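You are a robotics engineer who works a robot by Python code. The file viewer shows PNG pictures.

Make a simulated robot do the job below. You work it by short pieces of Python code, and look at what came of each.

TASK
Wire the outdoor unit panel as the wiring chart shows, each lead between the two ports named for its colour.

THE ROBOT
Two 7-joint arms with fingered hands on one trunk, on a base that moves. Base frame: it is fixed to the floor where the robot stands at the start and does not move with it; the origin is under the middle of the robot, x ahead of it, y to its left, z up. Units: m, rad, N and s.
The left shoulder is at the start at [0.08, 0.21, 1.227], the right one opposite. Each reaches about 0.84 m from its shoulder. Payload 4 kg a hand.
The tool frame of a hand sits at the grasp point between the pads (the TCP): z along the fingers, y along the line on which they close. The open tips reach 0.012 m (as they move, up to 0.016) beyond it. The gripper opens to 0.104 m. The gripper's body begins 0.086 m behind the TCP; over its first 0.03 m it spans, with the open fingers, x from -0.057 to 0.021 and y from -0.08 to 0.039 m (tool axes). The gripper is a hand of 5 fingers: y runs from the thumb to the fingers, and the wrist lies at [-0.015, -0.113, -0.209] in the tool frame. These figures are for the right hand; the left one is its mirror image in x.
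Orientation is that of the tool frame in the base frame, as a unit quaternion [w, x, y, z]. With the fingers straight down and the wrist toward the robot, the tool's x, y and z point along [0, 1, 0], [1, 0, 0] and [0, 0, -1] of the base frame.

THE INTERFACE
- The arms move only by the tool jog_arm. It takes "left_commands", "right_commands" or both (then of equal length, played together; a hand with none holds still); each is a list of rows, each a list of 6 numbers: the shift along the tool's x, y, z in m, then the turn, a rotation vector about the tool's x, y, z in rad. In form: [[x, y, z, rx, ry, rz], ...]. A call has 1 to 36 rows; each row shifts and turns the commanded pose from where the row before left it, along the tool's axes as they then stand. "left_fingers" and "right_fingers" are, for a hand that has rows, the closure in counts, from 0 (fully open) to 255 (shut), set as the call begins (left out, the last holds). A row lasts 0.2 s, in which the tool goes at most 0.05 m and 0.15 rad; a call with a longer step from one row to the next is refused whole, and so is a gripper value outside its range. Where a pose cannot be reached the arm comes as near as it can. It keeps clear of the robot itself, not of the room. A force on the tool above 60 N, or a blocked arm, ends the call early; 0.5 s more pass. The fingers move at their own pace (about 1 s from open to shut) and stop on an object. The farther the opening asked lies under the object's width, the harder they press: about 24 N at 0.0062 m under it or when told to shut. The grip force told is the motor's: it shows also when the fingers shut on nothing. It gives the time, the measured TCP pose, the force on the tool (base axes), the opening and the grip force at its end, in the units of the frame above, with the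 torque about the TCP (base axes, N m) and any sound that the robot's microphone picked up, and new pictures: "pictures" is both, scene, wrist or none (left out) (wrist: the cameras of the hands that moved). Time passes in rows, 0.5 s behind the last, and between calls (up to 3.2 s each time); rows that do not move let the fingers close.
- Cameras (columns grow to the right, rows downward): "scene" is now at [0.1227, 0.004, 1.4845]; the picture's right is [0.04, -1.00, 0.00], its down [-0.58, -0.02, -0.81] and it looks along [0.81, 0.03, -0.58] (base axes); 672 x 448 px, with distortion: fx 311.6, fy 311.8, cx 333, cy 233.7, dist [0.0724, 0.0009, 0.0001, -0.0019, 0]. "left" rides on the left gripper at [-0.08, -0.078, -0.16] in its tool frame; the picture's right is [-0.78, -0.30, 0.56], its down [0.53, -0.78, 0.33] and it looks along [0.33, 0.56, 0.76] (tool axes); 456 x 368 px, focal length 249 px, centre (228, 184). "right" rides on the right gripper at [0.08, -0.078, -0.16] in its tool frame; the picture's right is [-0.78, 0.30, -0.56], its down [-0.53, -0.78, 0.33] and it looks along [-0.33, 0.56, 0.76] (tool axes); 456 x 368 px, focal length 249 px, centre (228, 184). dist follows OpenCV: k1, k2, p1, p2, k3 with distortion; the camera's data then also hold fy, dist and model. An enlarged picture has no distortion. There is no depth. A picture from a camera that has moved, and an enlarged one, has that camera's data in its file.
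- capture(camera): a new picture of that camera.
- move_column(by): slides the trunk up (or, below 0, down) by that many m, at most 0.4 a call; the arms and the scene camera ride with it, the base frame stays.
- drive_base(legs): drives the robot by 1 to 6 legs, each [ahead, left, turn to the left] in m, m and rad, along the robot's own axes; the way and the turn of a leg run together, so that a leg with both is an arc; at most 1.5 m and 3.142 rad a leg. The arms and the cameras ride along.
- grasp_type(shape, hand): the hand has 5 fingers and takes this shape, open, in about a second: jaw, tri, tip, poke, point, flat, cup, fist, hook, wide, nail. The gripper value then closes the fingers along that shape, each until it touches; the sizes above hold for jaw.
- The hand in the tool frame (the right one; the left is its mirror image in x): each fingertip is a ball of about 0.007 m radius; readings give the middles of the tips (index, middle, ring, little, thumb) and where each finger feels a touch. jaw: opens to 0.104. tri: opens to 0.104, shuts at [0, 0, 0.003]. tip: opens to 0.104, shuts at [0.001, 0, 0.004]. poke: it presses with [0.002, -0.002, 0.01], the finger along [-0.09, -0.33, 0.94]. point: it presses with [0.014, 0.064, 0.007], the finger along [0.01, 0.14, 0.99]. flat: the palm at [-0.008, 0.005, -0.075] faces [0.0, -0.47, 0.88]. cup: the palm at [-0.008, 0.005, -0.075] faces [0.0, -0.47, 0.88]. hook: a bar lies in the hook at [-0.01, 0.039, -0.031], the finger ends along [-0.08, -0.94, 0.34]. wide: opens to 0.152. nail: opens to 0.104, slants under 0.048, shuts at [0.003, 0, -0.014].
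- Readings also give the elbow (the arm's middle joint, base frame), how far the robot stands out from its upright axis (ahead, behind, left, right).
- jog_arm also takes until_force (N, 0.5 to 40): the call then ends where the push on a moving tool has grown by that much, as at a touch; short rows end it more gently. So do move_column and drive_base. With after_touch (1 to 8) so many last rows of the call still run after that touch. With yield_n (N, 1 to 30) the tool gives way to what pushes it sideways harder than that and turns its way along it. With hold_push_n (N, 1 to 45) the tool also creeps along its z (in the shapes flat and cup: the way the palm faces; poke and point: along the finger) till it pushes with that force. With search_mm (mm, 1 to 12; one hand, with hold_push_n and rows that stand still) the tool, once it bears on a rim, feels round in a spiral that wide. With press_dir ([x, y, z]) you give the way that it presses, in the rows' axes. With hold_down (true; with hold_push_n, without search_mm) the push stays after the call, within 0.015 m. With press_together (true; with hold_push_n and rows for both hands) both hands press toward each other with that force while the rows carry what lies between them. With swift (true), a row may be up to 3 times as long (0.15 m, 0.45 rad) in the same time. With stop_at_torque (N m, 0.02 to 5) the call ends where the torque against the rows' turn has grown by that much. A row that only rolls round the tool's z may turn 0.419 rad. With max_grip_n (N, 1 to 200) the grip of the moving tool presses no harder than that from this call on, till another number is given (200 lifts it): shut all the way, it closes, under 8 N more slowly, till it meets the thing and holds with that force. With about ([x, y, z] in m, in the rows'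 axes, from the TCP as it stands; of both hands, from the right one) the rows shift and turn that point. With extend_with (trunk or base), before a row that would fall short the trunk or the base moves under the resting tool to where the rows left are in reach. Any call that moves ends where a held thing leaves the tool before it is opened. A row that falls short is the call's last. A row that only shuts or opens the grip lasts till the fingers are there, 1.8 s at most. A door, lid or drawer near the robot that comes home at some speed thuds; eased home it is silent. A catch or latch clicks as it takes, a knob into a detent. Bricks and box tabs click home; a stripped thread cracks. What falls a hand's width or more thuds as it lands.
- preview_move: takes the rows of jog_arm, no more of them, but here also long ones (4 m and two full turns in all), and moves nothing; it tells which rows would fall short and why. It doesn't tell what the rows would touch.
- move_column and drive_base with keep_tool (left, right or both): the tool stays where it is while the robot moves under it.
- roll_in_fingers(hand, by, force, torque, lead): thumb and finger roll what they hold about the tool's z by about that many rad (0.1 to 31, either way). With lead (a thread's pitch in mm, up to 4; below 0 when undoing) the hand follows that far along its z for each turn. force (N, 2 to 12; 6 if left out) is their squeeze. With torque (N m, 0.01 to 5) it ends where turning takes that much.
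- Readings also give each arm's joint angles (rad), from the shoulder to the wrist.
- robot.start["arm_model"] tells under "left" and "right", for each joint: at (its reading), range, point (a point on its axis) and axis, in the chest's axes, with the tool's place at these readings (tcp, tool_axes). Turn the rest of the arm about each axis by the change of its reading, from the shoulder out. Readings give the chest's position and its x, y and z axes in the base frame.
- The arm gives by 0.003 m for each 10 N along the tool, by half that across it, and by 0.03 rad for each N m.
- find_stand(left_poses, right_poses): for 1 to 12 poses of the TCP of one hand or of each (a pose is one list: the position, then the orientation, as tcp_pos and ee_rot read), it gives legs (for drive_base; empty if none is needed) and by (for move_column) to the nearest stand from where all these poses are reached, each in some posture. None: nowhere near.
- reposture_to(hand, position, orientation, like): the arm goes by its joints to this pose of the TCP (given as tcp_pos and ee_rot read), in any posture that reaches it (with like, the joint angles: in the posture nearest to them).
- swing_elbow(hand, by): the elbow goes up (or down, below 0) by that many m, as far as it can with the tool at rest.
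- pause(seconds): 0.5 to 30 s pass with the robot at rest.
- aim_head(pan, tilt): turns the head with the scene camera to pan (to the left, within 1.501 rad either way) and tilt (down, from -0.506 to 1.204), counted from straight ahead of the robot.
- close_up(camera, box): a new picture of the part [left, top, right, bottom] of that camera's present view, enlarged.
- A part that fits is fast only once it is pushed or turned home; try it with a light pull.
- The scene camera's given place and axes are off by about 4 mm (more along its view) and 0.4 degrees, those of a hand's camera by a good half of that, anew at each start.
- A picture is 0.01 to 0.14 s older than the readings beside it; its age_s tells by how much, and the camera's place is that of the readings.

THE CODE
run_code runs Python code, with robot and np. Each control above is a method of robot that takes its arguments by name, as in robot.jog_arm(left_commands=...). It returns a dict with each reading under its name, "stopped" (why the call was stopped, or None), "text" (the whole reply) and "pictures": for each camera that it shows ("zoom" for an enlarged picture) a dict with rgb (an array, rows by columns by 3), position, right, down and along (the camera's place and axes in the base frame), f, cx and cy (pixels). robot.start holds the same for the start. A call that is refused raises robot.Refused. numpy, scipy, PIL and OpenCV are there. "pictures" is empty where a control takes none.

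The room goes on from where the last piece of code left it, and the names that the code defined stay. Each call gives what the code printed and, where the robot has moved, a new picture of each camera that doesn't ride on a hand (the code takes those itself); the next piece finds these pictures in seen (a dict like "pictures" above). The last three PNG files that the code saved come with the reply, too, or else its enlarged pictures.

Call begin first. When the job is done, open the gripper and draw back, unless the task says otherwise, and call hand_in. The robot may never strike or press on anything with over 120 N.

Request:
begin()

```text
The code runs in /workdir/runs/start0.
clock: 0.0
left_tcp_pos: [0.426, 0.2604, 1.0127]
left_ee_rot: [-0.001, 0.707, 0.707, -0.001]
left_wrist_force: [-0.3, 0.4, 0.4]
left_torque: [0.03, 0.04, 0.03]
left_gripper_width: 0.1038
left_gripper_force: 0.1
left_shape: jaw
left_fingertips: [[-0.006, 0.0581, 0.0032], [0.0113, 0.0589, 0.0038], [0.0289, 0.0602, -0.0007], [0.0437, 0.0562, -0.0194], [-0.0002, -0.0592, 0.0027]]
left_joint angles: [0.319, 0.459, -0.054, 2.196, 0.201, -2.014, -0.117]
left_elbow: [0.1878, 0.2488, 0.952]
right_tcp_pos: [0.5696, -0.0875, 1.0723]
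right_ee_rot: [0.0, 0.707, 0.707, -0.001]
right_wrist_force: [0.7, -0.4, 0.5]
right_torque: [0.01, 0.02, -0.04]
right_gripper_width: 0.1038
right_gripper_force: 0.1
right_shape: jaw
right_fingertips: [[0.0056, 0.0582, 0.0034], [-0.0118, 0.0592, 0.0038], [-0.0285, 0.0593, -0.0001], [-0.0426, 0.0572, -0.0188], [-0.0003, -0.059, 0.0023]]
right_joint angles: [-0.297, 0.918, 0.028, 1.59, -0.195, -1.871, 0.154]
right_elbow: [0.2981, -0.1447, 1.0266]
trunk travel left (down, up): [-0.602, 0.238]
robot x, y, heading: [-0.0028, 0.0001, -0.004]
stands out: [0.646, 0.27, 0.322, 0.29]
chest position: [0.0035, 0.0002, 1.2267]
chest axes: [[1.0, 0.0, -0.0026], [0.0, 1.0, -0.0005], [0.0026, 0.0005, 1.0]]
head pan, tilt: [0.035, 0.616]
at 0 s; pictures: scene
```

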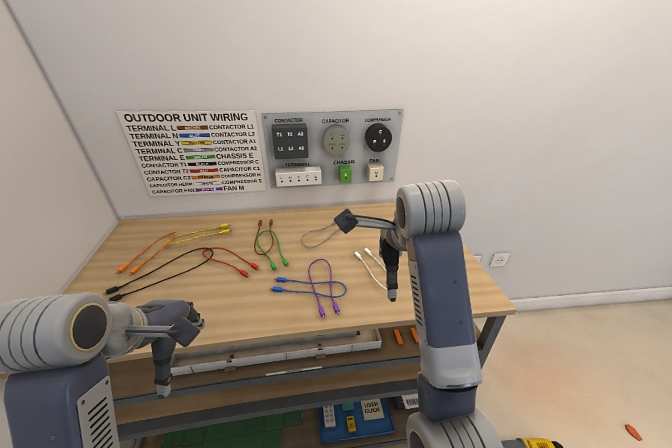

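```python
import json
print({k:(v if k not in('pictures','text') else None) for k,v in robot.start.items()})
from PIL import Image
def save(p,name):
    Image.fromarray(np.array(p['rgb']).astype(np.uint8)).save(name)
for i,b in enumerate([[105,100,270,205],[255,100,415,200],[95,200,405,330]]):
    r=robot.close_up(camera='scene',box=b)
    p=r['pictures']['zoom']; print({k:v for k,v in p.items() if k!='rgb'}, np.array(p['rgb']).shape)
    save(p,f'z{i}.png')
```

```text
{'stopped': None, 'text': None, 'clock': 0.0, 'left_tcp_pos': [0.426, 0.2604, 1.0127], 'left_ee_rot': [-0.001, 0.707, 0.707, -0.001], 'left_wrist_force': [-0.3, 0.4, 0.4], 'left_torque': [0.03, 0.04, 0.03], 'left_gripper_width': 0.1038, 'left_gripper_force': 0.1, 'left_shape': 'jaw', 'left_fingertips': [[-0.006, 0.0581, 0.0032], [0.0113, 0.0589, 0.0038], [0.0289, 0.0602, -0.0007], [0.0437, 0.0562, -0.0194], [-0.0002, -0.0592, 0.0027]], 'left_joint angles': [0.319, 0.459, -0.054, 2.196, 0.201, -2.014, -0.117], 'left_elbow': [0.1878, 0.2488, 0.952], 'right_tcp_pos': [0.5696, -0.0875, 1.0723], 'right_ee_rot': [0.0, 0.707, 0.707, -0.001], 'right_wrist_force': [0.7, -0.4, 0.5], 'right_torque': [0.01, 0.02, -0.04], 'right_gripper_width': 0.1038, 'right_gripper_force': 0.1, 'right_shape': 'jaw', 'right_fingertips': [[0.0056, 0.0582, 0.0034], [-0.0118, 0.0592, 0.0038], [-0.0285, 0.0593, -0.0001], [-0.0426, 0.0572, -0.0188], [-0.0003, -0.059, 0.0023]], 'right_joint angles': [-0.297, 0.918, 0.028, 1.59, -0.195, -1.871, 0.154], 'right_elbow': [0.2981, -0.1447, 1.0266], 'trunk travel left (down, up)': [-0.602, 0.238], 'robot x, y, heading': [-0.0028, 0.0001, -0.004], 'stands out': [0.646, 0.27, 0.322, 0.29], 'chest position': [0.0035, 0.0002, 1.2267], 'chest axes': [[1.0, 0.0, -0.0026], [0.0, 1.0, -0.0005], [0.0026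, 0.0005, 1.0]], 'head pan, tilt': [0.035, 0.616], 'pictures': None, 'arm_model': {'left': {'at': [0.31922, 0.4585, -0.05358, 2.19545, 0.20106, -2.01376, -0.11694], 'range': [[-1.8675, 1.8675], [-1.15192, 2.16421], [-2.56563, 2.56563], [0.03491, 2.56563], [-2.86234, 2.86234], [-2.00713, 2.00713], [-3.00197, 3.00197]], 'point': [[0.0766, 0.2093, 0.0704], [0.0768, 0.2093, 0.0004], [0.1149, 0.2219, -0.0802], [0.1863, 0.2466, -0.2771], [0.213, 0.2517, -0.1829], [0.3058, 0.2731, -0.0025], [0.3482, 0.2731, -0.0583]], 'axis': [[-0.0026, -0.0005, 1.0], [0.3139, -0.9495, 0.0003], [-0.4226, -0.1394, 0.8955], [0.2679, -0.9632, -0.0236], [-0.4551, -0.1049, -0.8842], [0.0929, -0.9932, 0.0701], [-0.6051, -0.0005, 0.7962]], 'slides': [False, False, False, False, False, False, False], 'tcp': [0.4202, 0.2582, -0.2113], 'tool_axes': [[0.0, 1.0, 0.0005], [1.0, 0.0, 0.0041], [0.0041, 0.0005, -1.0]]}, 'right': {'at': [-0.2974, 0.91874, 0.0281, 1.5893, -0.19513, -1.87169, 0.15341], 'range': [[-1.8675, 1.8675], [-1.15192, 2.16421], [-2.56563, 2.56563], [0.03491, 2.56563], [-2.86234, 2.86234], [-2.00713, 2.00713], [-3.00197, 3.00197]], 'point': [[0.0766, -0.2107, 0.0702], [0.0768, -0.2107, 0.0002], [0.1454, -0.1897, -0.0542], [0.2935, -0.1437, -0.1972], [0.333, -0.1344, -0.1079], [0.4497, -0.1046, 0.0568], [0.4921, -0.1046, 0.001]], 'axis': [[0.0026, 0.0005, -1.0], [0.293, -0.9561, 0.0002], [0.7615, 0.2332, -0.6048], [0.2766, -0.9607, -0.0222], [0.5721, 0.1461, 0.8071], [0.1216, -0.9882, 0.0926], [0.6052, -0.0002, -0.7961]], 'slides': [False, False, False, False, False, False, False], 'tcp': [0.5641, -0.0897, -0.152], 'tool_axes': [[0.0, 1.0, -0.0002], [1.0, 0.0, 0.0042], [0.0042, -0.0002, -1.0]]}}}
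{'position': array([0.1227, 0.004 , 1.4845]), 'right': array([ 3.560e-02, -9.994e-01,  5.000e-04]), 'down': array([-0.5798, -0.021 , -0.8145]), 'along': array([ 0.814 ,  0.0287, -0.5802]), 'f': 1331.1, 'cx': 936.0, 'cy': 563.7, 'age_s': 0.039} (448, 672, 3)
{'position': array([0.1227, 0.004 , 1.4845]), 'right': array([ 3.560e-02, -9.994e-01,  5.000e-04]), 'down': array([-0.5798, -0.021 , -0.8145]), 'along': array([ 0.814 ,  0.0287, -0.5802]), 'f': 1316.2, 'cx': 327.0, 'cy': 573.3, 'age_s': 0.039} (448, 672, 3)
{'position': array([0.1227, 0.004 , 1.4845]), 'right': array([ 3.560e-02, -9.994e-01,  5.000e-04]), 'down': array([-0.5798, -0.021 , -0.8145]), 'along': array([ 0.814 ,  0.0287, -0.5802]), 'f': 698.5, 'cx': 511.0, 'cy': 154.7, 'age_s': 0.039} (448, 672, 3)
at 0 s; pictures: z0.png, z1.png, z2.png
```

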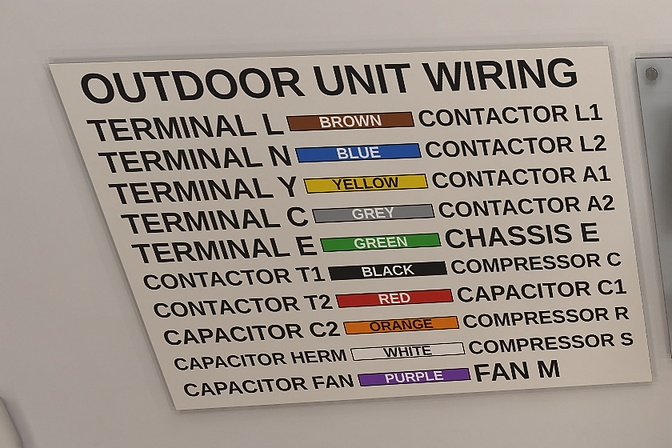

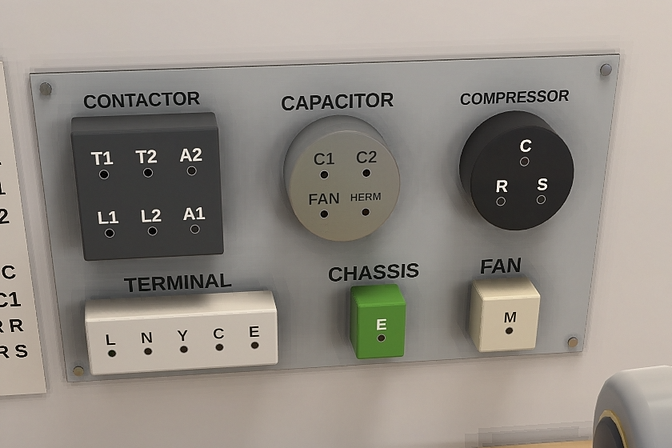

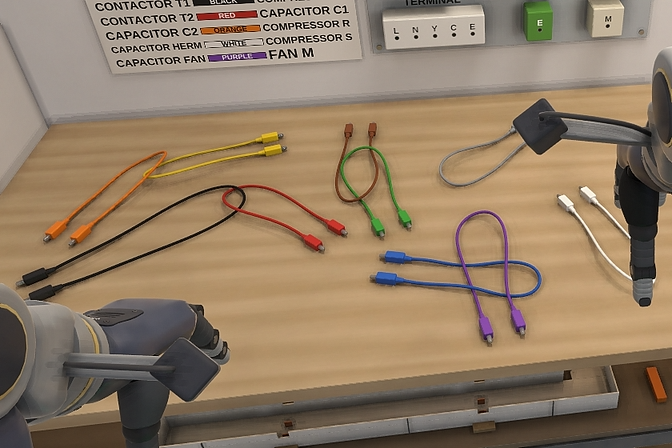

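```python
for i,b in enumerate([[262,262,352,322],[270,120,330,190],[190,215,300,285]]):
    r=robot.close_up(camera='scene',box=b)
    p=r['pictures']['zoom']; print({k:v for k,v in p.items() if k!='rgb'}, np.array(p['rgb']).shape)
    save(p,f'z{i}.png')
print(robot.start['pictures']['scene'].keys())
print({k:v for k,v in robot.start['pictures']['scene'].items() if k!='rgb'})
import time
```

```text
{'position': array([0.1227, 0.004 , 1.4845]), 'right': array([ 3.560e-02, -9.994e-01,  5.000e-04]), 'down': array([-0.5798, -0.021 , -0.8145]), 'along': array([ 0.814 ,  0.0287, -0.5802]), 'f': 2335.5, 'cx': 529.3, 'cy': -210.3, 'age_s': 0.039} (448, 672, 3)
{'position': array([0.1227, 0.004 , 1.4845]), 'right': array([ 3.560e-02, -9.994e-01,  5.000e-04]), 'down': array([-0.5798, -0.021 , -0.8145]), 'along': array([ 0.814 ,  0.0287, -0.5802]), 'f': 2020.1, 'cx': 548.4, 'cy': 729.6, 'age_s': 0.039} (448, 672, 3)
{'position': array([0.1227, 0.004 , 1.4845]), 'right': array([ 3.560e-02, -9.994e-01,  5.000e-04]), 'down': array([-0.5798, -0.021 , -0.8145]), 'along': array([ 0.814 ,  0.0287, -0.5802]), 'f': 1944.2, 'cx': 876.9, 'cy': 122.7, 'age_s': 0.039} (448, 672, 3)
dict_keys(['position', 'right', 'down', 'along', 'f', 'cx', 'cy', 'fy', 'dist', 'model', 'age_s', 'rgb'])
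{'position': array([0.1227, 0.004 , 1.4845]), 'right': array([ 3.560e-02, -9.994e-01,  5.000e-04]), 'down': array([-0.5798, -0.021 , -0.8145]), 'along': array([ 0.814 ,  0.0287, -0.5802]), 'f': 311.6, 'cx': 333.0, 'cy': 233.7, 'fy': 311.8, 'dist': array([ 0.0724,  0.0009,  0.0001, -0.0019,  0.    ]), 'model': 'radial', 'age_s': 0.039}
at 0 s; pictures: z0.png, z1.png, z2.png
```

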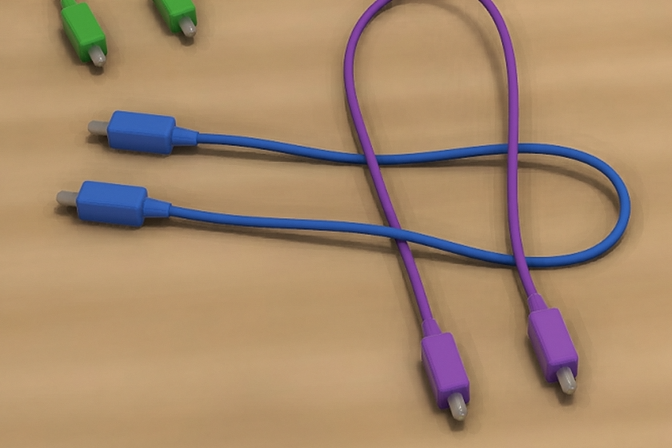

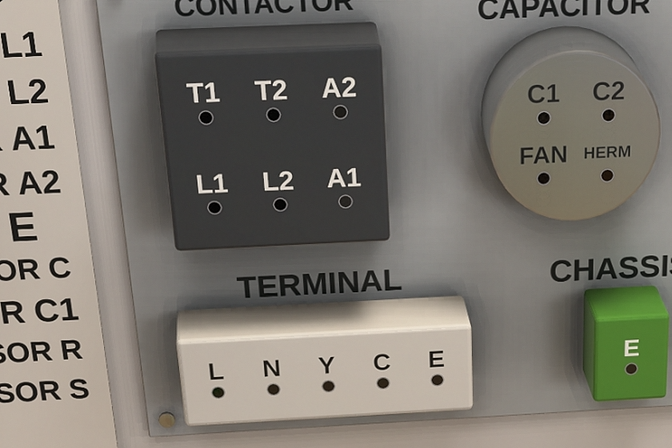

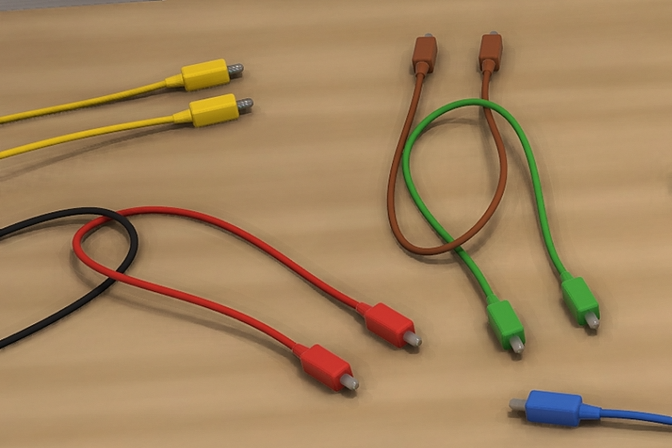

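```python
open('lib.py','w').write('''
import numpy as np, cv2
from PIL import Image, ImageDraw
from scipy.spatial.transform import Rotation as Rot
np.set_printoptions(precision=4,suppress=True,linewidth=160)
def save(p,name,s=1):
    im=Image.fromarray(np.array(p['rgb'] if isinstance(p,dict) else p).astype(np.uint8))
    if s!=1: im=im.resize((int(im.width*s),int(im.height*s)),Image.BICUBIC)
    im.save(name)
def q2R(q): return Rot.from_quat([q[1],q[2],q[3],q[0]]).as_matrix()
def R2q(R):
    q=Rot.from_matrix(R).as_quat(); return [float(q[3]),float(q[0]),float(q[1]),float(q[2])]
def unit(v): v=np.array(v,float); return v/np.linalg.norm(v)
def camR(p): return np.stack([p['right'],p['down'],p['along']],1)
def ray(p,u,v):
    if p.get('dist') is not None:
        K=np.array([[p['f'],0,p['cx']],[0,p.get('fy',p['f']),p['cy']],[0,0,1.]])
        x,y=cv2.undistortPoints(np.array([[[u,v]]],float),K,np.array(p['dist'],float))[0,0]
    else: x,y=(u-p['cx'])/p['f'],(v-p['cy'])/p['f']
    return np.array(p['position'],float),unit(camR(p)@np.array([x,y,1.]))
def proj(p,X):
    c=camR(p).T@(np.array(X,float)-p['position']); x,y=c[0]/c[2],c[1]/c[2]
    if p.get('dist') is not None:
        k1,k2,p1,p2,k3=p['dist']; r2=x*x+y*y; d=1+k1*r2+k2*r2*r2+k3*r2**3
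        x,y=x*d+2*p1*x*y+p2*(r2+2*x*x), y*d+p1*(r2+2*y*y)+2*p2*x*y
    return np.array([p['f']*x+p['cx'],p.get('fy',p['f'])*y+p['cy']])
def hit(p,u,v,n,d):
    o,r=ray(p,u,v); n=np.array(n,float); return o+r*(d-n@o)/(n@r)
def onz(p,u,v,z): return hit(p,u,v,[0,0,1],z)
def tri(rays):
    A=np.zeros((3,3));b=np.zeros(3)
    for o,r in rays:
        M=np.eye(3)-np.outer(r,r);A+=M;b+=M@o
    X=np.linalg.solve(A,b)
    return X,[float(np.linalg.norm(np.cross(X-o,r))) for o,r in rays]
''')
exec(open('lib.py').read())
S0=robot.start['pictures']['scene']
for c in ['left','right']:
    r=robot.capture(camera=c); p=r['pictures'][c]; save(p,c+'.png',2); print({k:v for k,v in p.items() if k!='rgb'})
    globals()['C0'+c]=p
print(r['text'])
```

```text
{'position': array([0.348 , 0.1793, 1.1731]), 'right': array([-0.2955, -0.7764, -0.5566]), 'down': array([-0.7772,  0.5342, -0.3326]), 'along': array([ 0.5556,  0.3343, -0.7613]), 'f': 248.7, 'cx': 228.0, 'cy': 184.0, 'age_s': 0.041}
{'position': array([ 0.4918, -0.0083,  1.232 ]), 'right': array([ 0.2971, -0.7757,  0.5569]), 'down': array([-0.7771, -0.5352, -0.3309]), 'along': array([ 0.5548, -0.3345, -0.7618]), 'f': 248.7, 'cx': 228.0, 'cy': 184.0, 'age_s': 0.018}
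taken
at 0 s; pictures: left.png, right.png
```

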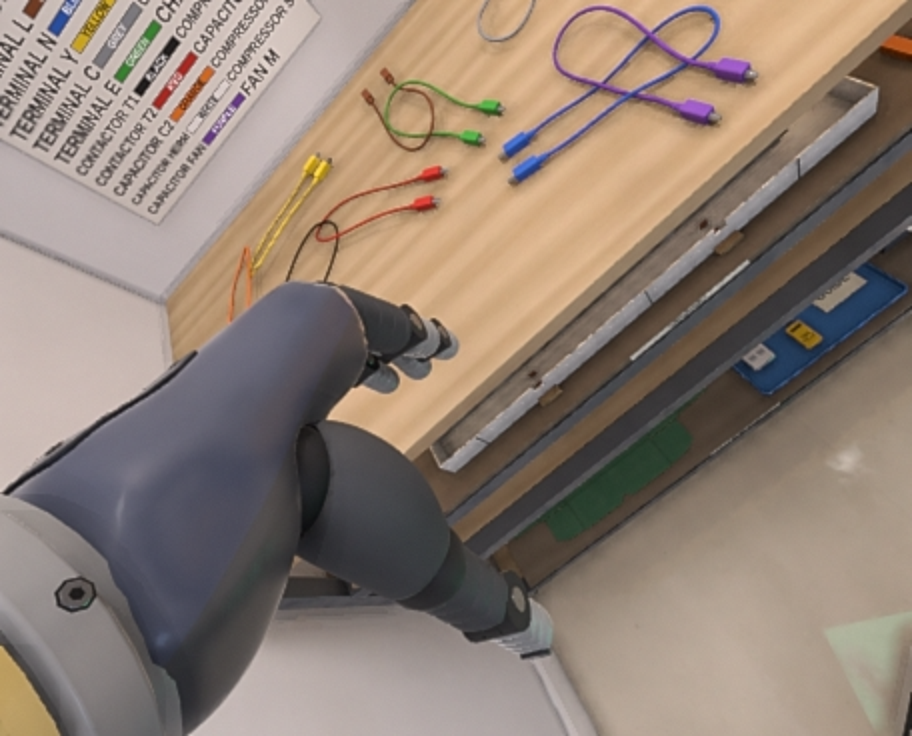

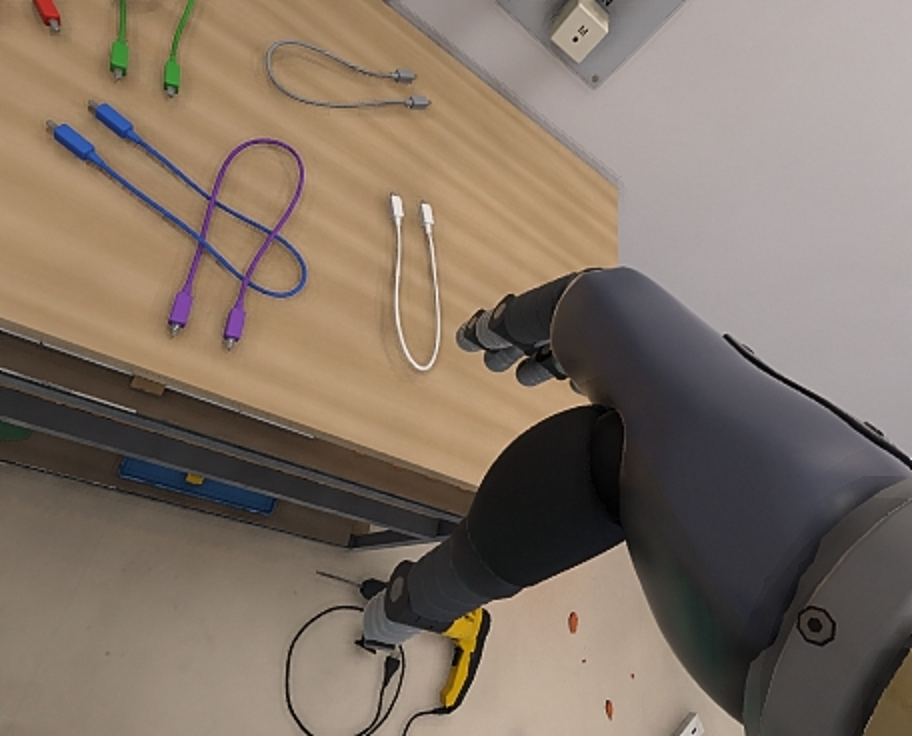

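```python
Z=dict(S0); Z.update(f=2335.5,fy=2335.5,cx=529.3,cy=-210.3,dist=None)
for n,a,b,c in [('bf',(142,132),(516,144),(114,120)),('bn',(113,204),(526,168),(73,141)),('pl',(446,369),(696,111),(181,307)),('pr',(553,343),(734,69),(234,323))]:
    print(n,tri([ray(Z,*a),ray(C0left,b[0]/2,b[1]/2),ray(C0right,c[0]/2,c[1]/2)]))
Z2=dict(S0); Z2.update(f=1316.2,fy=1316.2,cx=327,cy=573.3,dist=None)
print('M',tri([ray(Z2,509,331),ray(C0right,575/2,39/2)]))
print('screw',tri([ray(Z2,573,342),ray(C0right,595/2,78/2)]))
print('table corner',tri([ray(S0,119,220),ray(C0left,166/2,300/2)]))
```

```text
bf (array([0.7933, 0.1812, 0.8309]), [0.0035668960163987994, 0.00444403648245896, 0.0011200645669254552])
bn (array([0.7531, 0.1857, 0.8319]), [0.003072649753856437, 0.003905270403219894, 0.0010671541000440614])
pl (array([0.6805, 0.0531, 0.8286]), [0.0023875297194075663, 0.004279019872313041, 0.0020283759134531072])
pr (array([0.6911, 0.0149, 0.8309]), [0.0029926213006165464, 0.005233241882082775, 0.002383748378268129])
M (array([ 1.279 , -0.1255,  0.9481]), [0.0025764243157274484, 0.0025764243157273417])
screw (array([ 1.3467, -0.1984,  0.9065]), [0.0028509401238580234, 0.0028509401238578543])
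table corner (array([1.1639, 0.8829, 0.789 ]), [0.004035999455719214, 0.00403599945571947])
at 0 s; pictures: none, as the robot has not moved
```

```python
for n,uv in [('FR',(517,308)),('BL',(119,220)),('front',(200,341)),('front2',(400,319)),('left',(70,280)),('back',(340,205)),('back2',(250,211))]:
    print(n,onz(S0,*uv,0.825))
def ortho(p,z,x0,x1,y0,y1,s=1000):
    H=int((x1-x0)*s);W=int((y1-y0)*s)
    xs=x1-(np.arange(H)+.5)/s; ys=y1-(np.arange(W)+.5)/s
    X,Y=np.meshgrid(xs,ys,indexing='ij')
    P=np.stack([X,Y,np.full_like(X,z)],-1)-p['position']
    c=P@camR(p); x=c[...,0]/c[...,2]; y=c[...,1]/c[...,2]
    if p.get('dist') is not None:
        k1,k2,p1,p2,k3=p['dist']; r2=x*x+y*y; d=1+k1*r2+k2*r2*r2
        x,y=x*d+2*p1*x*y+p2*(r2+2*x*x), y*d+p1*(r2+2*y*y)+2*p2*x*y
    u=p['f']*x+p['cx']; v=p.get('fy',p['f'])*y+p['cy']
    return cv2.remap(np.array(p['rgb']).astype(np.uint8),u.astype(np.float32),v.astype(np.float32),cv2.INTER_CUBIC)
save(ortho(S0,0.828,0.4,1.45,-0.6,1.0,700),'o.png')
```

```text
FR [ 0.7229 -0.4695  0.825 ]
BL [1.1073 0.8402 0.825 ]
front [0.5889 0.3423 0.825 ]
front2 [ 0.6695 -0.1528  0.825 ]
left [0.7898 0.7879 0.825 ]
back [1.2559 0.0147 0.825 ]
back2 [1.1934 0.3766 0.825 ]
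at 0 s; pictures: o.png
```

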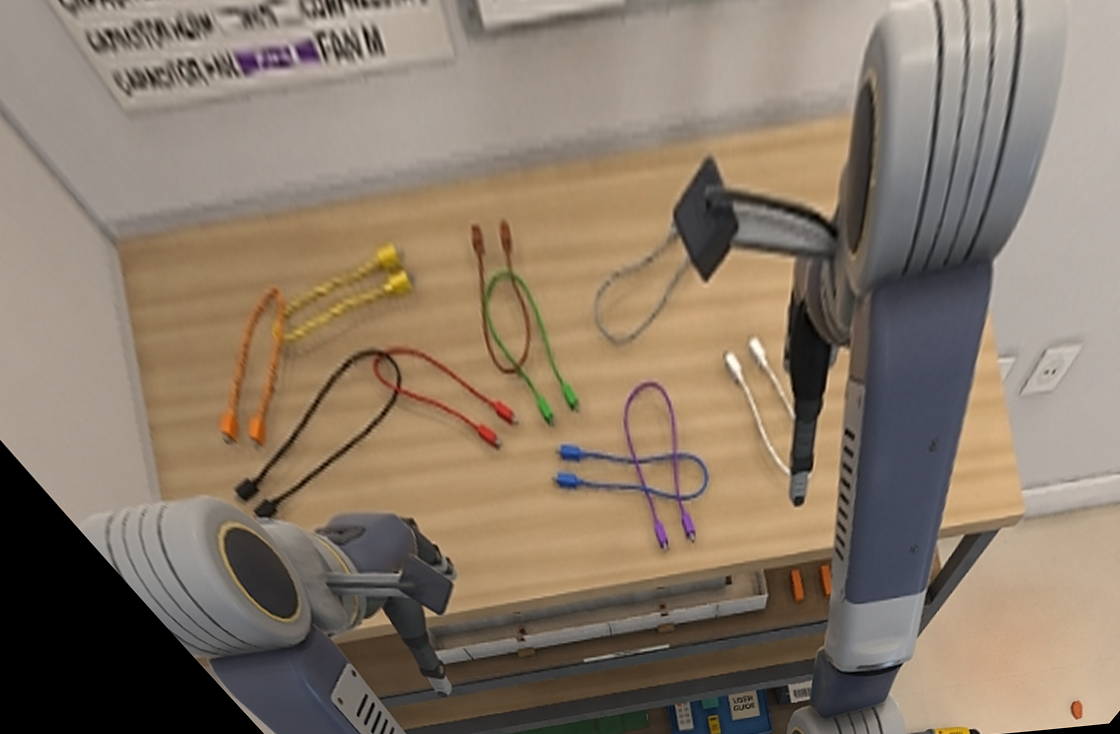

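```python
r=robot.aim_head(pan=0.1,tilt=1.15); save(r['pictures']['scene'],'a.png',1.5); Sd=r['pictures']['scene']
for sh in ['tip','nail','tri']:
    r=robot.grasp_type(shape=sh,hand='right'); print(sh,r['right_fingertips'],r['right_gripper_width'])
    r=robot.jog_arm(right_commands=[[0]*6]*2,right_fingers=215); print(sh,r['right_fingertips'],r['right_gripper_width'])
    p=robot.capture(camera='right')['pictures']['right']; globals()['H'+sh]=p
    r=robot.jog_arm(right_commands=[[0]*6]*2,right_fingers=0)
save(np.concatenate([Htip['rgb'],Hnail['rgb'],Htri['rgb']],1),'b.png')
print(r['text'])
```

```text
tip [[0.0002, 0.0579, 0.0035], [-0.0095, -0.0047, -0.0429], [-0.0246, -0.0077, -0.0525], [-0.0367, -0.0091, -0.0565], [-0.0003, -0.059, 0.0023]] 0.0988
tip [[0.0012, 0.0151, 0.0047], [-0.0086, -0.0043, -0.0476], [-0.0249, -0.0069, -0.0554], [-0.0374, -0.009, -0.0615], [0.0001, -0.0159, 0.003]] 0.0133
nail [[0.0005, 0.0577, 0.0019], [-0.0086, -0.0043, -0.0476], [-0.0249, -0.0069, -0.0554], [-0.0374, -0.009, -0.0615], [-0.0007, -0.0599, 0.002]] 0.1039
nail [[0.0035, 0.0154, -0.0143], [-0.0086, -0.0043, -0.0476], [-0.0249, -0.0069, -0.0554], [-0.0359, -0.0084, -0.0616], [0.0022, -0.0152, -0.0152]] 0.0158
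tri [[0.0079, 0.0551, 0.0039], [-0.009, 0.0535, 0.0033], [-0.0249, -0.0069, -0.0554], [-0.0359, -0.0084, -0.0616], [0.0, -0.0594, 0.0018]] 0.0955
tri [[0.0074, 0.0157, 0.0038], [-0.0085, 0.0152, 0.0041], [-0.0248, -0.0078, -0.0558], [-0.0359, -0.0084, -0.0616], [-0.0003, -0.0147, 0.0021]] 0.0166
clock: 23.4
left_tcp_pos: [0.4262, 0.2603, 1.0123]
left_ee_rot: [-0.001, 0.707, 0.707, -0.002]
left_wrist_force: [1.0, 0.4, 0.2]
left_mean force: [0.02, -0.02, -0.01]
left_torque: [0.02, -0.01, -0.03]
left_gripper_width: 0.1038
left_gripper_force: 0.1
left_shape: jaw
left_fingertips: [[-0.006, 0.0581, 0.0032], [0.0113, 0.0589, 0.0038], [0.0289, 0.0602, -0.0007], [0.0437, 0.0562, -0.0194], [-0.0002, -0.0592, 0.0027]]
left_joint angles: [0.319, 0.459, -0.054, 2.194, 0.201, -2.012, -0.117]
left_elbow: [0.1886, 0.2464, 0.9486]
right_tcp_pos: [0.5686, -0.089, 1.0718]
right_ee_rot: [0.0, 0.707, 0.707, -0.001]
right_wrist_force: [0.4, -0.2, -1.1]
right_mean force: [-0.03, 0.06, 0.0]
right_torque: [0.01, -0.02, -0.01]
right_gripper_width: 0.0987
right_gripper_force: 0.0
right_shape: tri
right_fingertips: [[0.009, 0.0581, 0.0023], [-0.0081, 0.0591, 0.004], [-0.0249, -0.0081, -0.0547], [-0.0359, -0.0084, -0.0616], [0.0002, -0.0599, 0.0012]]
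right_joint angles: [-0.297, 0.918, 0.028, 1.595, -0.195, -1.876, 0.152]
right_elbow: [0.2951, -0.1445, 1.0248]
right joints allow a turn about the tool's z of: [1.92, -2.269]
trunk travel left (down, up): [-0.602, 0.238]
robot x, y, heading: [-0.0028, 0.0001, -0.004]
stands out: [0.644, 0.27, 0.322, 0.29]
chest position: [0.0034, 0.0002, 1.2267]
chest axes: [[1.0, 0.0, -0.0026], [0.0, 1.0, -0.0005], [0.0026, 0.0005, 1.0]]
head pan, tilt: [0.101, 1.15]
at 23 s; pictures: scene, a.png, b.png
```

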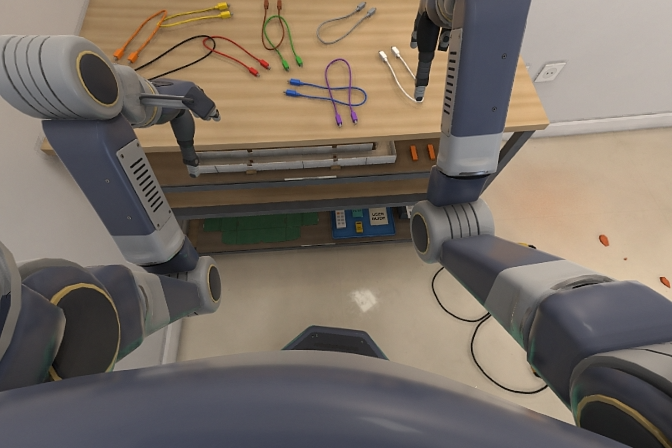

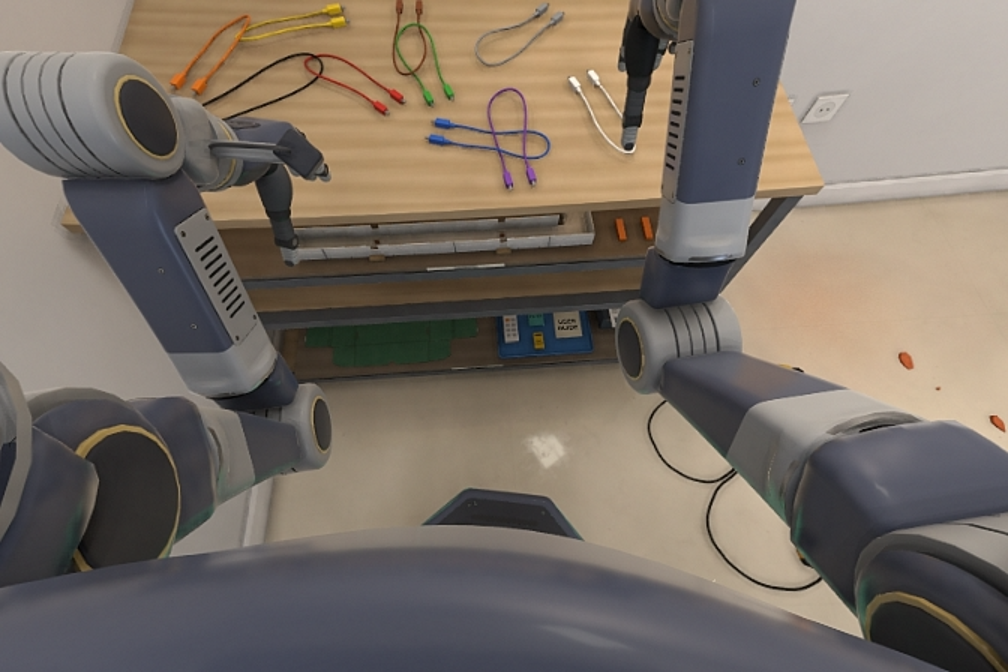

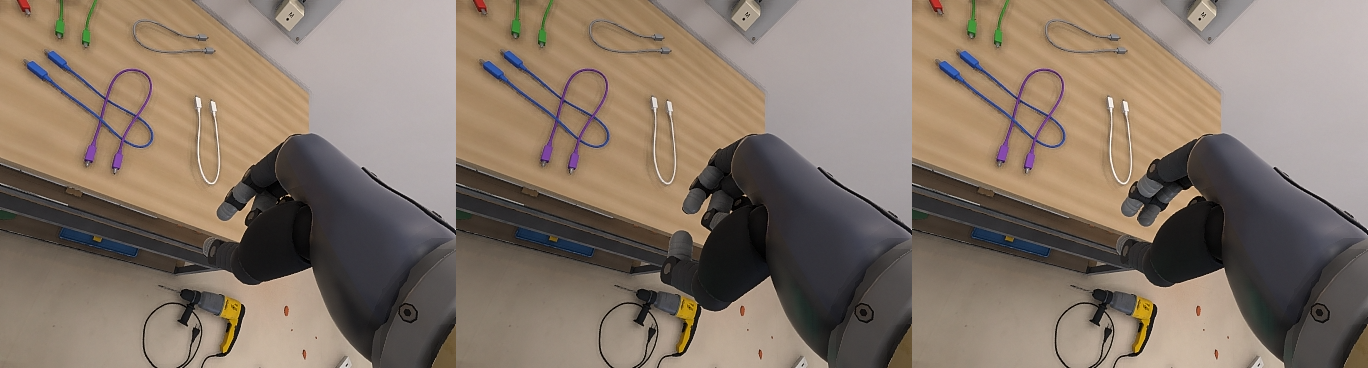

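```python
for n,uv in [('cord',(648/1.5,425/1.5)),('cord2',(707/1.5,520/1.5)),('cord3',(690/1.5,480/1.5)),('cord4',(780/1.5,590/1.5)),('shelf',(450/1.5,372/1.5)),('wallL',(255/1.5,500/1.5)),('basefront',(510/1.5,492/1.5))]:
    print(n,onz(Sd,*uv,0.0),onz(Sd,*uv,0.2))
for n,uv in [('bit',(160,285)),('drill',(235,300)),('drillh',(225,355)),('cord',(143,335))]:
    print(n,onz(Htip,*uv,0.02))
print('shelf label',tri([ray(Sd,465/1.5,268/1.5),ray(S0,295,372),ray(C0left,690/2,311/2)]))
print('low yellow',tri([ray(Sd,539/1.5,340/1.5),ray(S0,351,425),ray(C0left,804/2,334/2)]))
r=robot.aim_head(pan=-0.7,tilt=1.15); save(r['pictures']['scene'],'a.png',1.5); Sr=r['pictures']['scene']
r=robot.aim_head(pan=0.8,tilt=1.0); save(r['pictures']['scene'],'b.png',1.5); Sl=r['pictures']['scene']
save(np.concatenate([ortho(Sr,0,-0.4,1.2,-1.0,0.0,400),ortho(Htip,0,-0.4,1.2,-1.0,0.0,400)],1),'c.png')
```

```text
cord [ 0.5258 -0.4181  0.    ] [ 0.4659 -0.3592  0.2   ]
cord2 [ 0.2654 -0.5734  0.    ] [ 0.2416 -0.493   0.2   ]
cord3 [ 0.3716 -0.5346  0.    ] [ 0.3331 -0.4596  0.2   ]
cord4 [ 0.1133 -0.745   0.    ] [ 0.1105 -0.6409  0.2   ]
shelf [0.639  0.2262 0.    ] [0.5635 0.1958 0.2   ]
wallL [0.1917 0.7256 0.    ] [0.1781 0.626  0.2   ]
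basefront [ 0.2798 -0.0062  0.    ] [ 0.254  -0.0044  0.2   ]
bit [ 0.6736 -0.4012  0.02  ]
drill [ 0.7608 -0.8242  0.02  ]
drillh [ 0.5112 -0.8518  0.02  ]
cord [ 0.4715 -0.4228  0.02  ]
shelf label (array([0.6196, 0.1294, 0.6473]), [0.0008490807980904763, 0.0012239264020240004, 0.0016147153473996916])
low yellow (array([ 0.7229, -0.0501,  0.1242]), [0.0043124037748071675, 0.0027559648548662963, 0.001562363708342901])
at 27 s; pictures: scene, a.png, b.png, c.png
```

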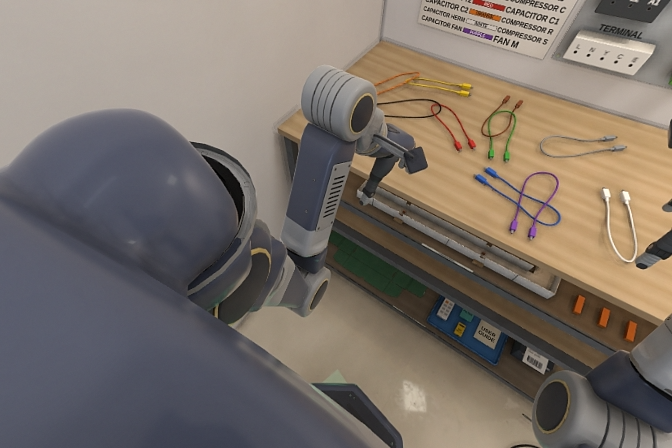

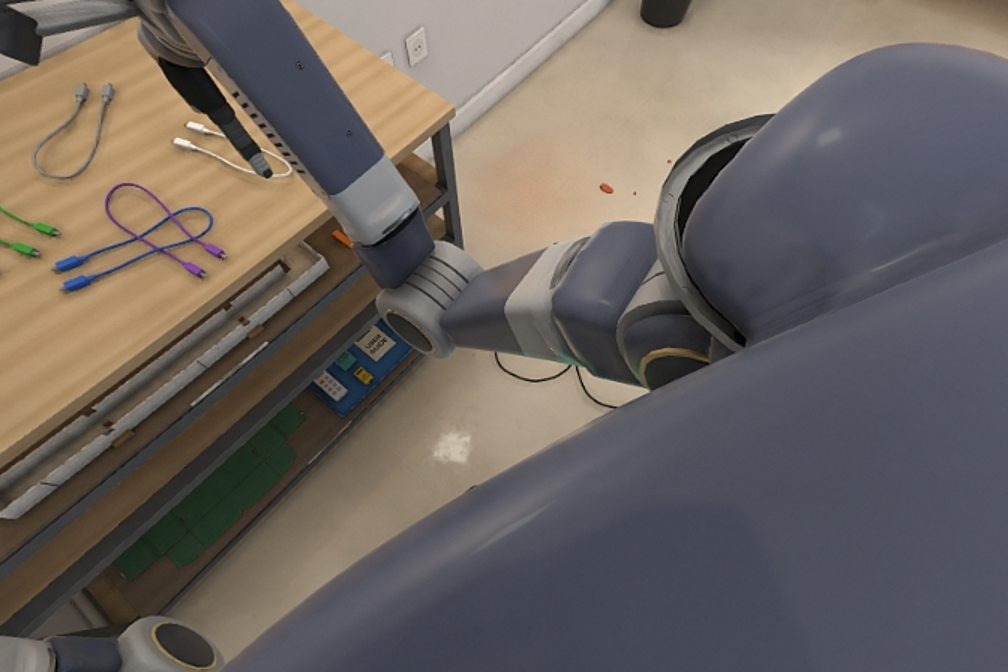

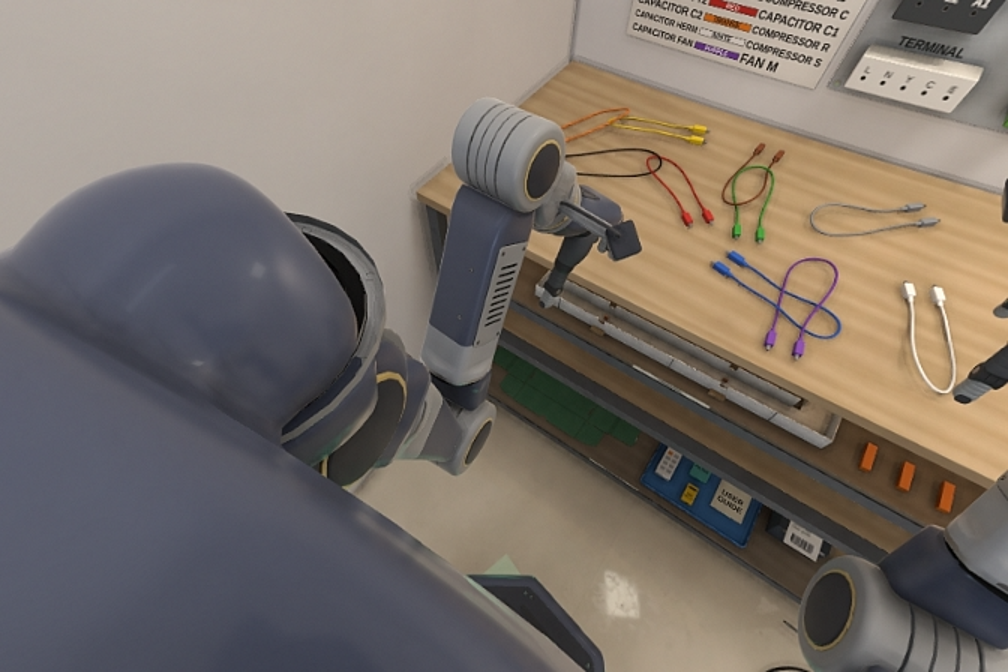

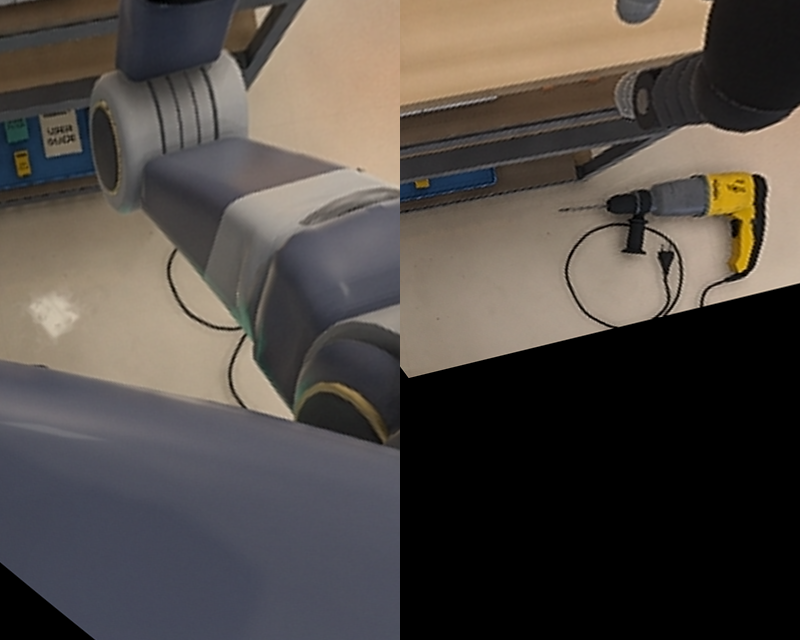

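```python
open('lib2.py','w').write('''
from scipy.optimize import least_squares
AM=robot.start['arm_model']
def rotv(a,t):
    a=np.asarray(a,float); K=np.array([[0,-a[2],a[1]],[a[2],0,-a[0]],[-a[1],a[0],0]])
    return np.eye(3)+np.sin(t)*K+(1-np.cos(t))*K@K
ARM={}
for h in ['left','right']:
    m=AM[h]; Rt=Rot.from_matrix(np.array(m['tool_axes']).T).as_matrix()
    ARM[h]=dict(at=np.array(m['at']),rng=np.array(m['range']),pt=np.array(m['point']),ax=np.array([unit(a) for a in m['axis']]),tcp=np.array(m['tcp']),R=Rt)
def fk(h,q,full=False):
    m=ARM[h]; R=np.eye(3); t=np.zeros(3); pts=[];axs=[]
    for i in range(7):
        pts.append(R@m['pt'][i]+t); axs.append(R@m['ax'][i])
        Ri=rotv(m['ax'][i],q[i]-m['at'][i]); ti=m['pt'][i]-Ri@m['pt'][i]
        t=R@ti+t; R=R@Ri
    if full: return R@m['tcp']+t,R@m['R'],np.array(pts),np.array(axs)
    return R@m['tcp']+t,R@m['R']
def ik(h,p,R,q0,it=60,marg=0.03,pull=0.0):
    m=ARM[h]; q=np.array(q0,float); lo=m['rng'][:,0]+marg; hi=m['rng'][:,1]-marg; q=np.clip(q,lo,hi)
    for k in range(it):
        P,Q,pts,axs=fk(h,q,True)
        e=np.r_[p-P,0.3*Rot.from_matrix(R@Q.T).as_rotvec()]
        if np.linalg.norm(e)<2e-4: break
        J=np.vstack([np.cross(axs,P-pts).T,0.3*axs.T])
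        for rep in range(3):
            dq=J.T@np.linalg.solve(J@J.T+(1e-4+0.05*e@e)*np.eye(6),e)
            bad=((q<=lo+1e-9)&(dq<0))|((q>=hi-1e-9)&(dq>0))
            if not bad.any(): break
            J[:,bad]=0
        s=np.abs(dq).max()
        if s>0.4: dq*=0.4/s
        q=np.clip(q+dq,lo,hi)
    return q,float(np.linalg.norm(e))
ST={}
def upd(r):
    for k,v in r.items():
        if k not in ('pictures','text'): ST[k]=v
    if r.get('stopped'): print('STOPPED:',r['stopped'])
    return r
def pose(h): return np.array(ST[h+'_tcp_pos']),q2R(ST[h+'_ee_rot'])
def chest(): return np.array(ST['chest position']),Rot.from_matrix(np.array(ST['chest axes']).T).as_matrix()
def joints(h): return np.array(ST[h+'_joint angles'])
def rows_between(p0,R0,p1,R1,step=0.03,astep=0.1,nmin=1):
    rv=Rot.from_matrix(R0.T@R1).as_rotvec()
    n=int(max(nmin,np.ceil(np.linalg.norm(p1-p0)/step),np.ceil(np.linalg.norm(rv)/astep)))
    rows=[];R=R0.copy();dR=Rot.from_rotvec(rv/n).as_matrix()
    for i in range(n):
        rows.append([float(x) for x in np.r_[R.T@(p1-p0)/n,rv/n]]); R=R@dR
    return rows
def path_rows(h,wps,step=0.03,astep=0.1):
    p,R=pose(h); rows=[]
    for p1,R1 in wps:
        p1=p if p1 is None else np.array(p1,float); R1=R if R1 is None else R1
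        rows+=rows_between(p,R,p1,R1,step,astep); p,R=p1,R1
    return rows
def jog(h,rows,fingers=None,**kw):
    r=None
    for i in range(0,len(rows),36):
        a={h+'_commands':rows[i:i+36]}
        if fingers is not None: a[h+'_fingers']=int(fingers)
        r=upd(robot.jog_arm(**a,**kw))
        if r.get('stopped'): break
    return r
def goto(h,p=None,R=None,step=0.03,astep=0.1,fingers=None,**kw):
    r=jog(h,path_rows(h,[(p,R)],step,astep),fingers,**kw)
    P,Q=pose(h)
    ep=0 if p is None else np.linalg.norm(P-p); er=0 if R is None else np.linalg.norm(Rot.from_matrix(Q.T@R).as_rotvec())
    if (ep>0.004 or er>0.03) and not r.get('stopped'): print('off target',h,round(ep,4),round(er,3))
    return r
def cap(c): return robot.capture(camera=c)['pictures'][c]
def zoom(c,box): return robot.close_up(camera=c,box=[float(x) for x in box])['pictures']['zoom']
''')
exec(open('lib2.py').read())
r=upd(robot.grasp_type(shape='tip',hand='right'))
for h in ['left','right']:
    c,C=chest(); P,Q=fk(h,joints(h)); print(c+C@P,pose(h)[0],Rot.from_matrix((C@Q).T@pose(h)[1]).as_rotvec())
r=upd(robot.aim_head(pan=0,tilt=0.6))
r=upd(robot.drive_base(legs=[[0,0,0.174],[0.2,-0.05,0]]))
print(r['text'])
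```

```text
[0.4231 0.2581 1.0145] [0.426  0.2604 1.0126] [ 0.0065 -0.0018 -0.0006]
[ 0.5656 -0.0901  1.0733] [ 0.5687 -0.0892  1.0722] [-0.0003  0.0002  0.0002]
clock: 32.5
left_tcp_pos: [0.5787, 0.3135, 1.013]
left_ee_rot: [-0.001, 0.642, 0.767, -0.001]
left_wrist_force: [1.4, 0.4, 0.9]
left_torque: [-0.03, -0.02, -0.01]
left_gripper_width: 0.1038
left_gripper_force: 0.0
left_shape: jaw
left_fingertips: [[-0.006, 0.0581, 0.0032], [0.0113, 0.0589, 0.0038], [0.0289, 0.0602, -0.0007], [0.0437, 0.0562, -0.0194], [-0.0002, -0.0592, 0.0027]]
left_joint angles: [0.319, 0.459, -0.054, 2.196, 0.201, -2.016, -0.117]
left_elbow: [0.3457, 0.2598, 0.95]
right_tcp_pos: [0.779, -0.004, 1.0719]
right_ee_rot: [-0.001, 0.642, 0.766, -0.002]
right_wrist_force: [0.6, -0.4, -0.2]
right_torque: [0.04, 0.02, 0.02]
right_gripper_width: 0.0945
right_gripper_force: 0.0
right_shape: tip
right_fingertips: [[0.0012, 0.0544, 0.0037], [-0.008, -0.0044, -0.0475], [-0.0249, -0.0081, -0.0547], [-0.0359, -0.0084, -0.0616], [0.0002, -0.0599, 0.0012]]
right_joint angles: [-0.297, 0.918, 0.028, 1.595, -0.195, -1.878, 0.152]
right_elbow: [0.5177, -0.1059, 1.0293]
trunk travel left (down, up): [-0.602, 0.238]
robot x, y, heading: [0.207, -0.0134, 0.179]
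stands out: [0.632, 0.27, 0.322, 0.29]
chest position: [0.2073, -0.015, 1.2267]
chest axes: [[0.9846, 0.1749, -0.0026], [-0.1749, 0.9846, -0.0005], [0.0025, 0.0009, 1.0]]
head pan, tilt: [0.0, 0.602]
at 32 s; pictures: scene
```

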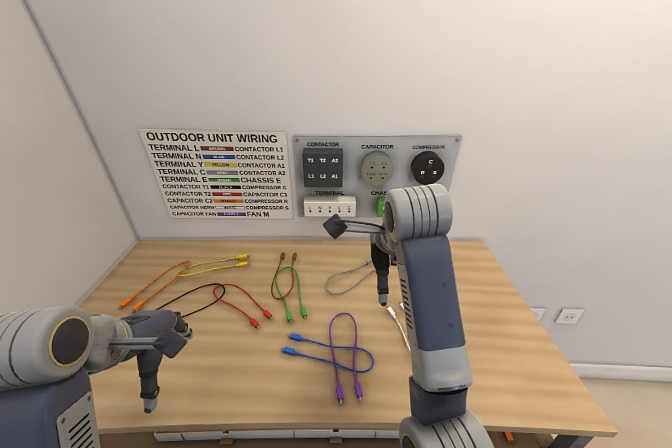

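```python
A=0.174
def setA(a):
    global A,RW
    A=a; RW=rotv([0,0,1],A)
setA(0.174)
def W(*p): return RW@np.array(p if len(p)==3 else p[0],float)
def Wi(p): return RW.T@np.array(p,float)
RDOWN=np.array([[0,1,0],[1,0,0],[0,0,-1.]]).T
def Rz(a): return rotv([0,0,1],a)
def Ry(a): return rotv([0,1,0],a)
def Rx(a): return rotv([1,0,0],a)
views=[]
def rec(p,cam,**kw):
    d=dict(p); d['cam']=cam
    if cam!='scene': d['tp'],d['tR']=pose(cam)
    d['head']=ST['head pan, tilt']; d['chest']=chest(); d.update(kw); return d
R=RW@Rz(0.1)@Ry(-0.6)@RDOWN
goto('right',W(0.9,-0.36,1.02),R)
print(joints('right'),Wi(ST['right_elbow']))
p=cap('right'); save(p,'a.png',2)
```

```text
[ 0.169  0.688  0.232  1.354  0.466 -0.922 -0.595] [ 0.4521 -0.2842  0.982 ]
at 37 s; pictures: scene, a.png
```

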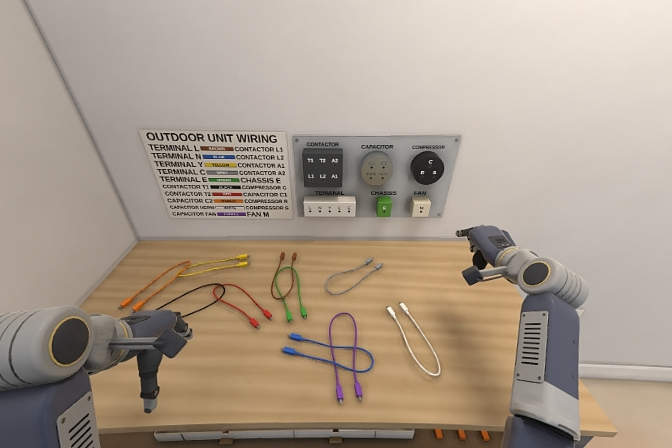

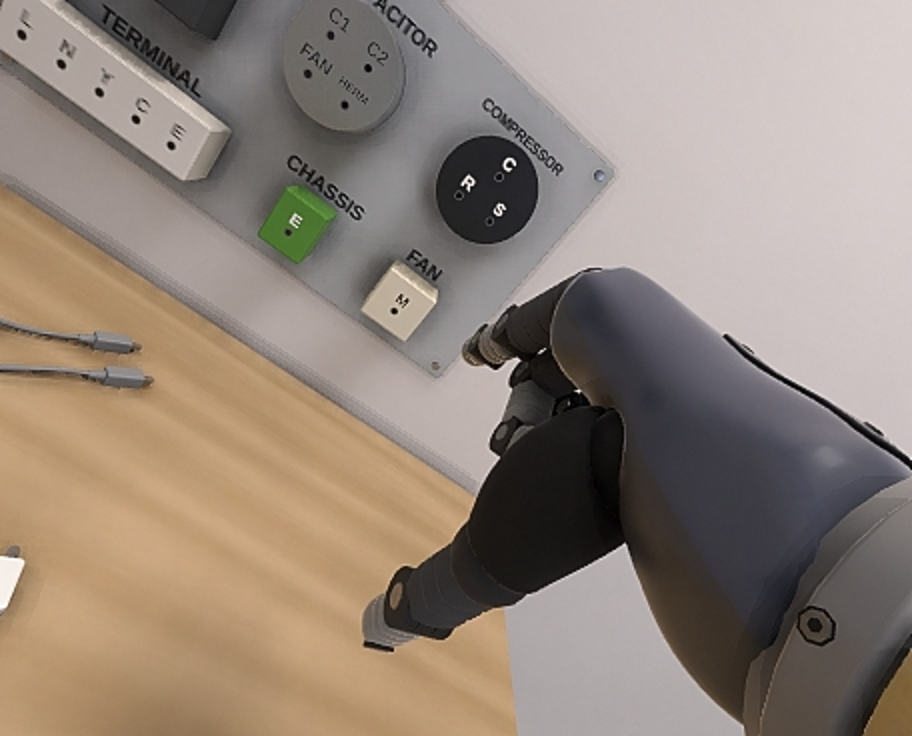

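```python
zs=dict(T1=(104,174),T2=(148,172.5),A2=(191,171),L1=(109,233),L2=(152,231),A1=(195,229),L=(112,353),N=(148,351),Y=(184,349),C=(219,347),E=(255,345),C1=(324,174),C2=(366,173),FAN=(324,214),HERM=(365,212),cC=(524,162),R=(501,202),S=(541,200),chE=(381,338),M=(509,331))
hs=dict(L=(22,35),N=(61,64),Y=(99,92),C=(135,119),E=(171,145),C1=(330,35),C2=(368,68),FAN=(307,74),HERM=(344,105),cC=(499,177),R=(459,195),S=(489,222),chE=(288,232),M=(394,311))
PORT0={}
for k in zs:
    if k in hs:
        X,e=tri([ray(Z2,*zs[k]),ray(p,hs[k][0]/2,hs[k][1]/2)]); print(k,Wi(X),round(e[0],4)); PORT0[k]=X
z=zoom('scene',[290,130,470,225]); save(z,'a.png',1.5); Zs1=z
for k in zs:
    if k not in hs: PORT0[k]=hit(Z2,*zs[k],W(1,0,0),1.235); print(k,Wi(PORT0[k]))
print({k:proj(z,v).round() for k,v in PORT0.items()})
```

```text
L [1.2063 0.0252 0.9616] 0.0023
N [ 1.2057 -0.0067  0.9618] 0.0022
Y [ 1.2051 -0.0388  0.9621] 0.002
C [ 1.2053 -0.0701  0.962 ] 0.002
E [ 1.2047 -0.1026  0.9625] 0.0016
C1 [ 1.2068 -0.1647  1.1141] 0.0024
C2 [ 1.2066 -0.2007  1.114 ] 0.0018
FAN [ 1.2061 -0.1648  1.0799] 0.0022
HERM [ 1.2066 -0.2004  1.0799] 0.002
cC [ 1.2065 -0.3369  1.1178] 0.0017
R [ 1.2037 -0.3189  1.0846] 0.0017
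S [ 1.2066 -0.355   1.0836] 0.002
chE [ 1.2043 -0.2176  0.9627] 0.0012
M [ 1.2006 -0.3359  0.964 ] 0.0011
T1 [1.235  0.017  1.1151]
T2 [ 1.235  -0.0198  1.1147]
A2 [ 1.235  -0.056   1.1143]
L1 [1.235  0.0177 1.0636]
L2 [ 1.235  -0.0192  1.0635]
A1 [ 1.235  -0.0565  1.0634]
{'L': array([ 76., 351.]), 'N': array([113., 352.]), 'Y': array([149., 352.]), 'C': array([185., 352.]), 'E': array([223., 352.]), 'C1': array([306., 187.]), 'C2': array([351., 187.]), 'FAN': array([303., 227.]), 'HERM': array([346., 226.]), 'cC': array([522., 183.]), 'R': array([493., 223.]), 'S': array([537., 222.]), 'chE': array([355., 352.]), 'M': array([492., 353.]), 'T1': array([ 81., 172.]), 'T2': array([125., 172.]), 'A2': array([170., 173.]), 'L1': array([ 82., 230.]), 'L2': array([126., 230.]), 'A1': array([170., 230.])}
at 39 s; pictures: a.png
```

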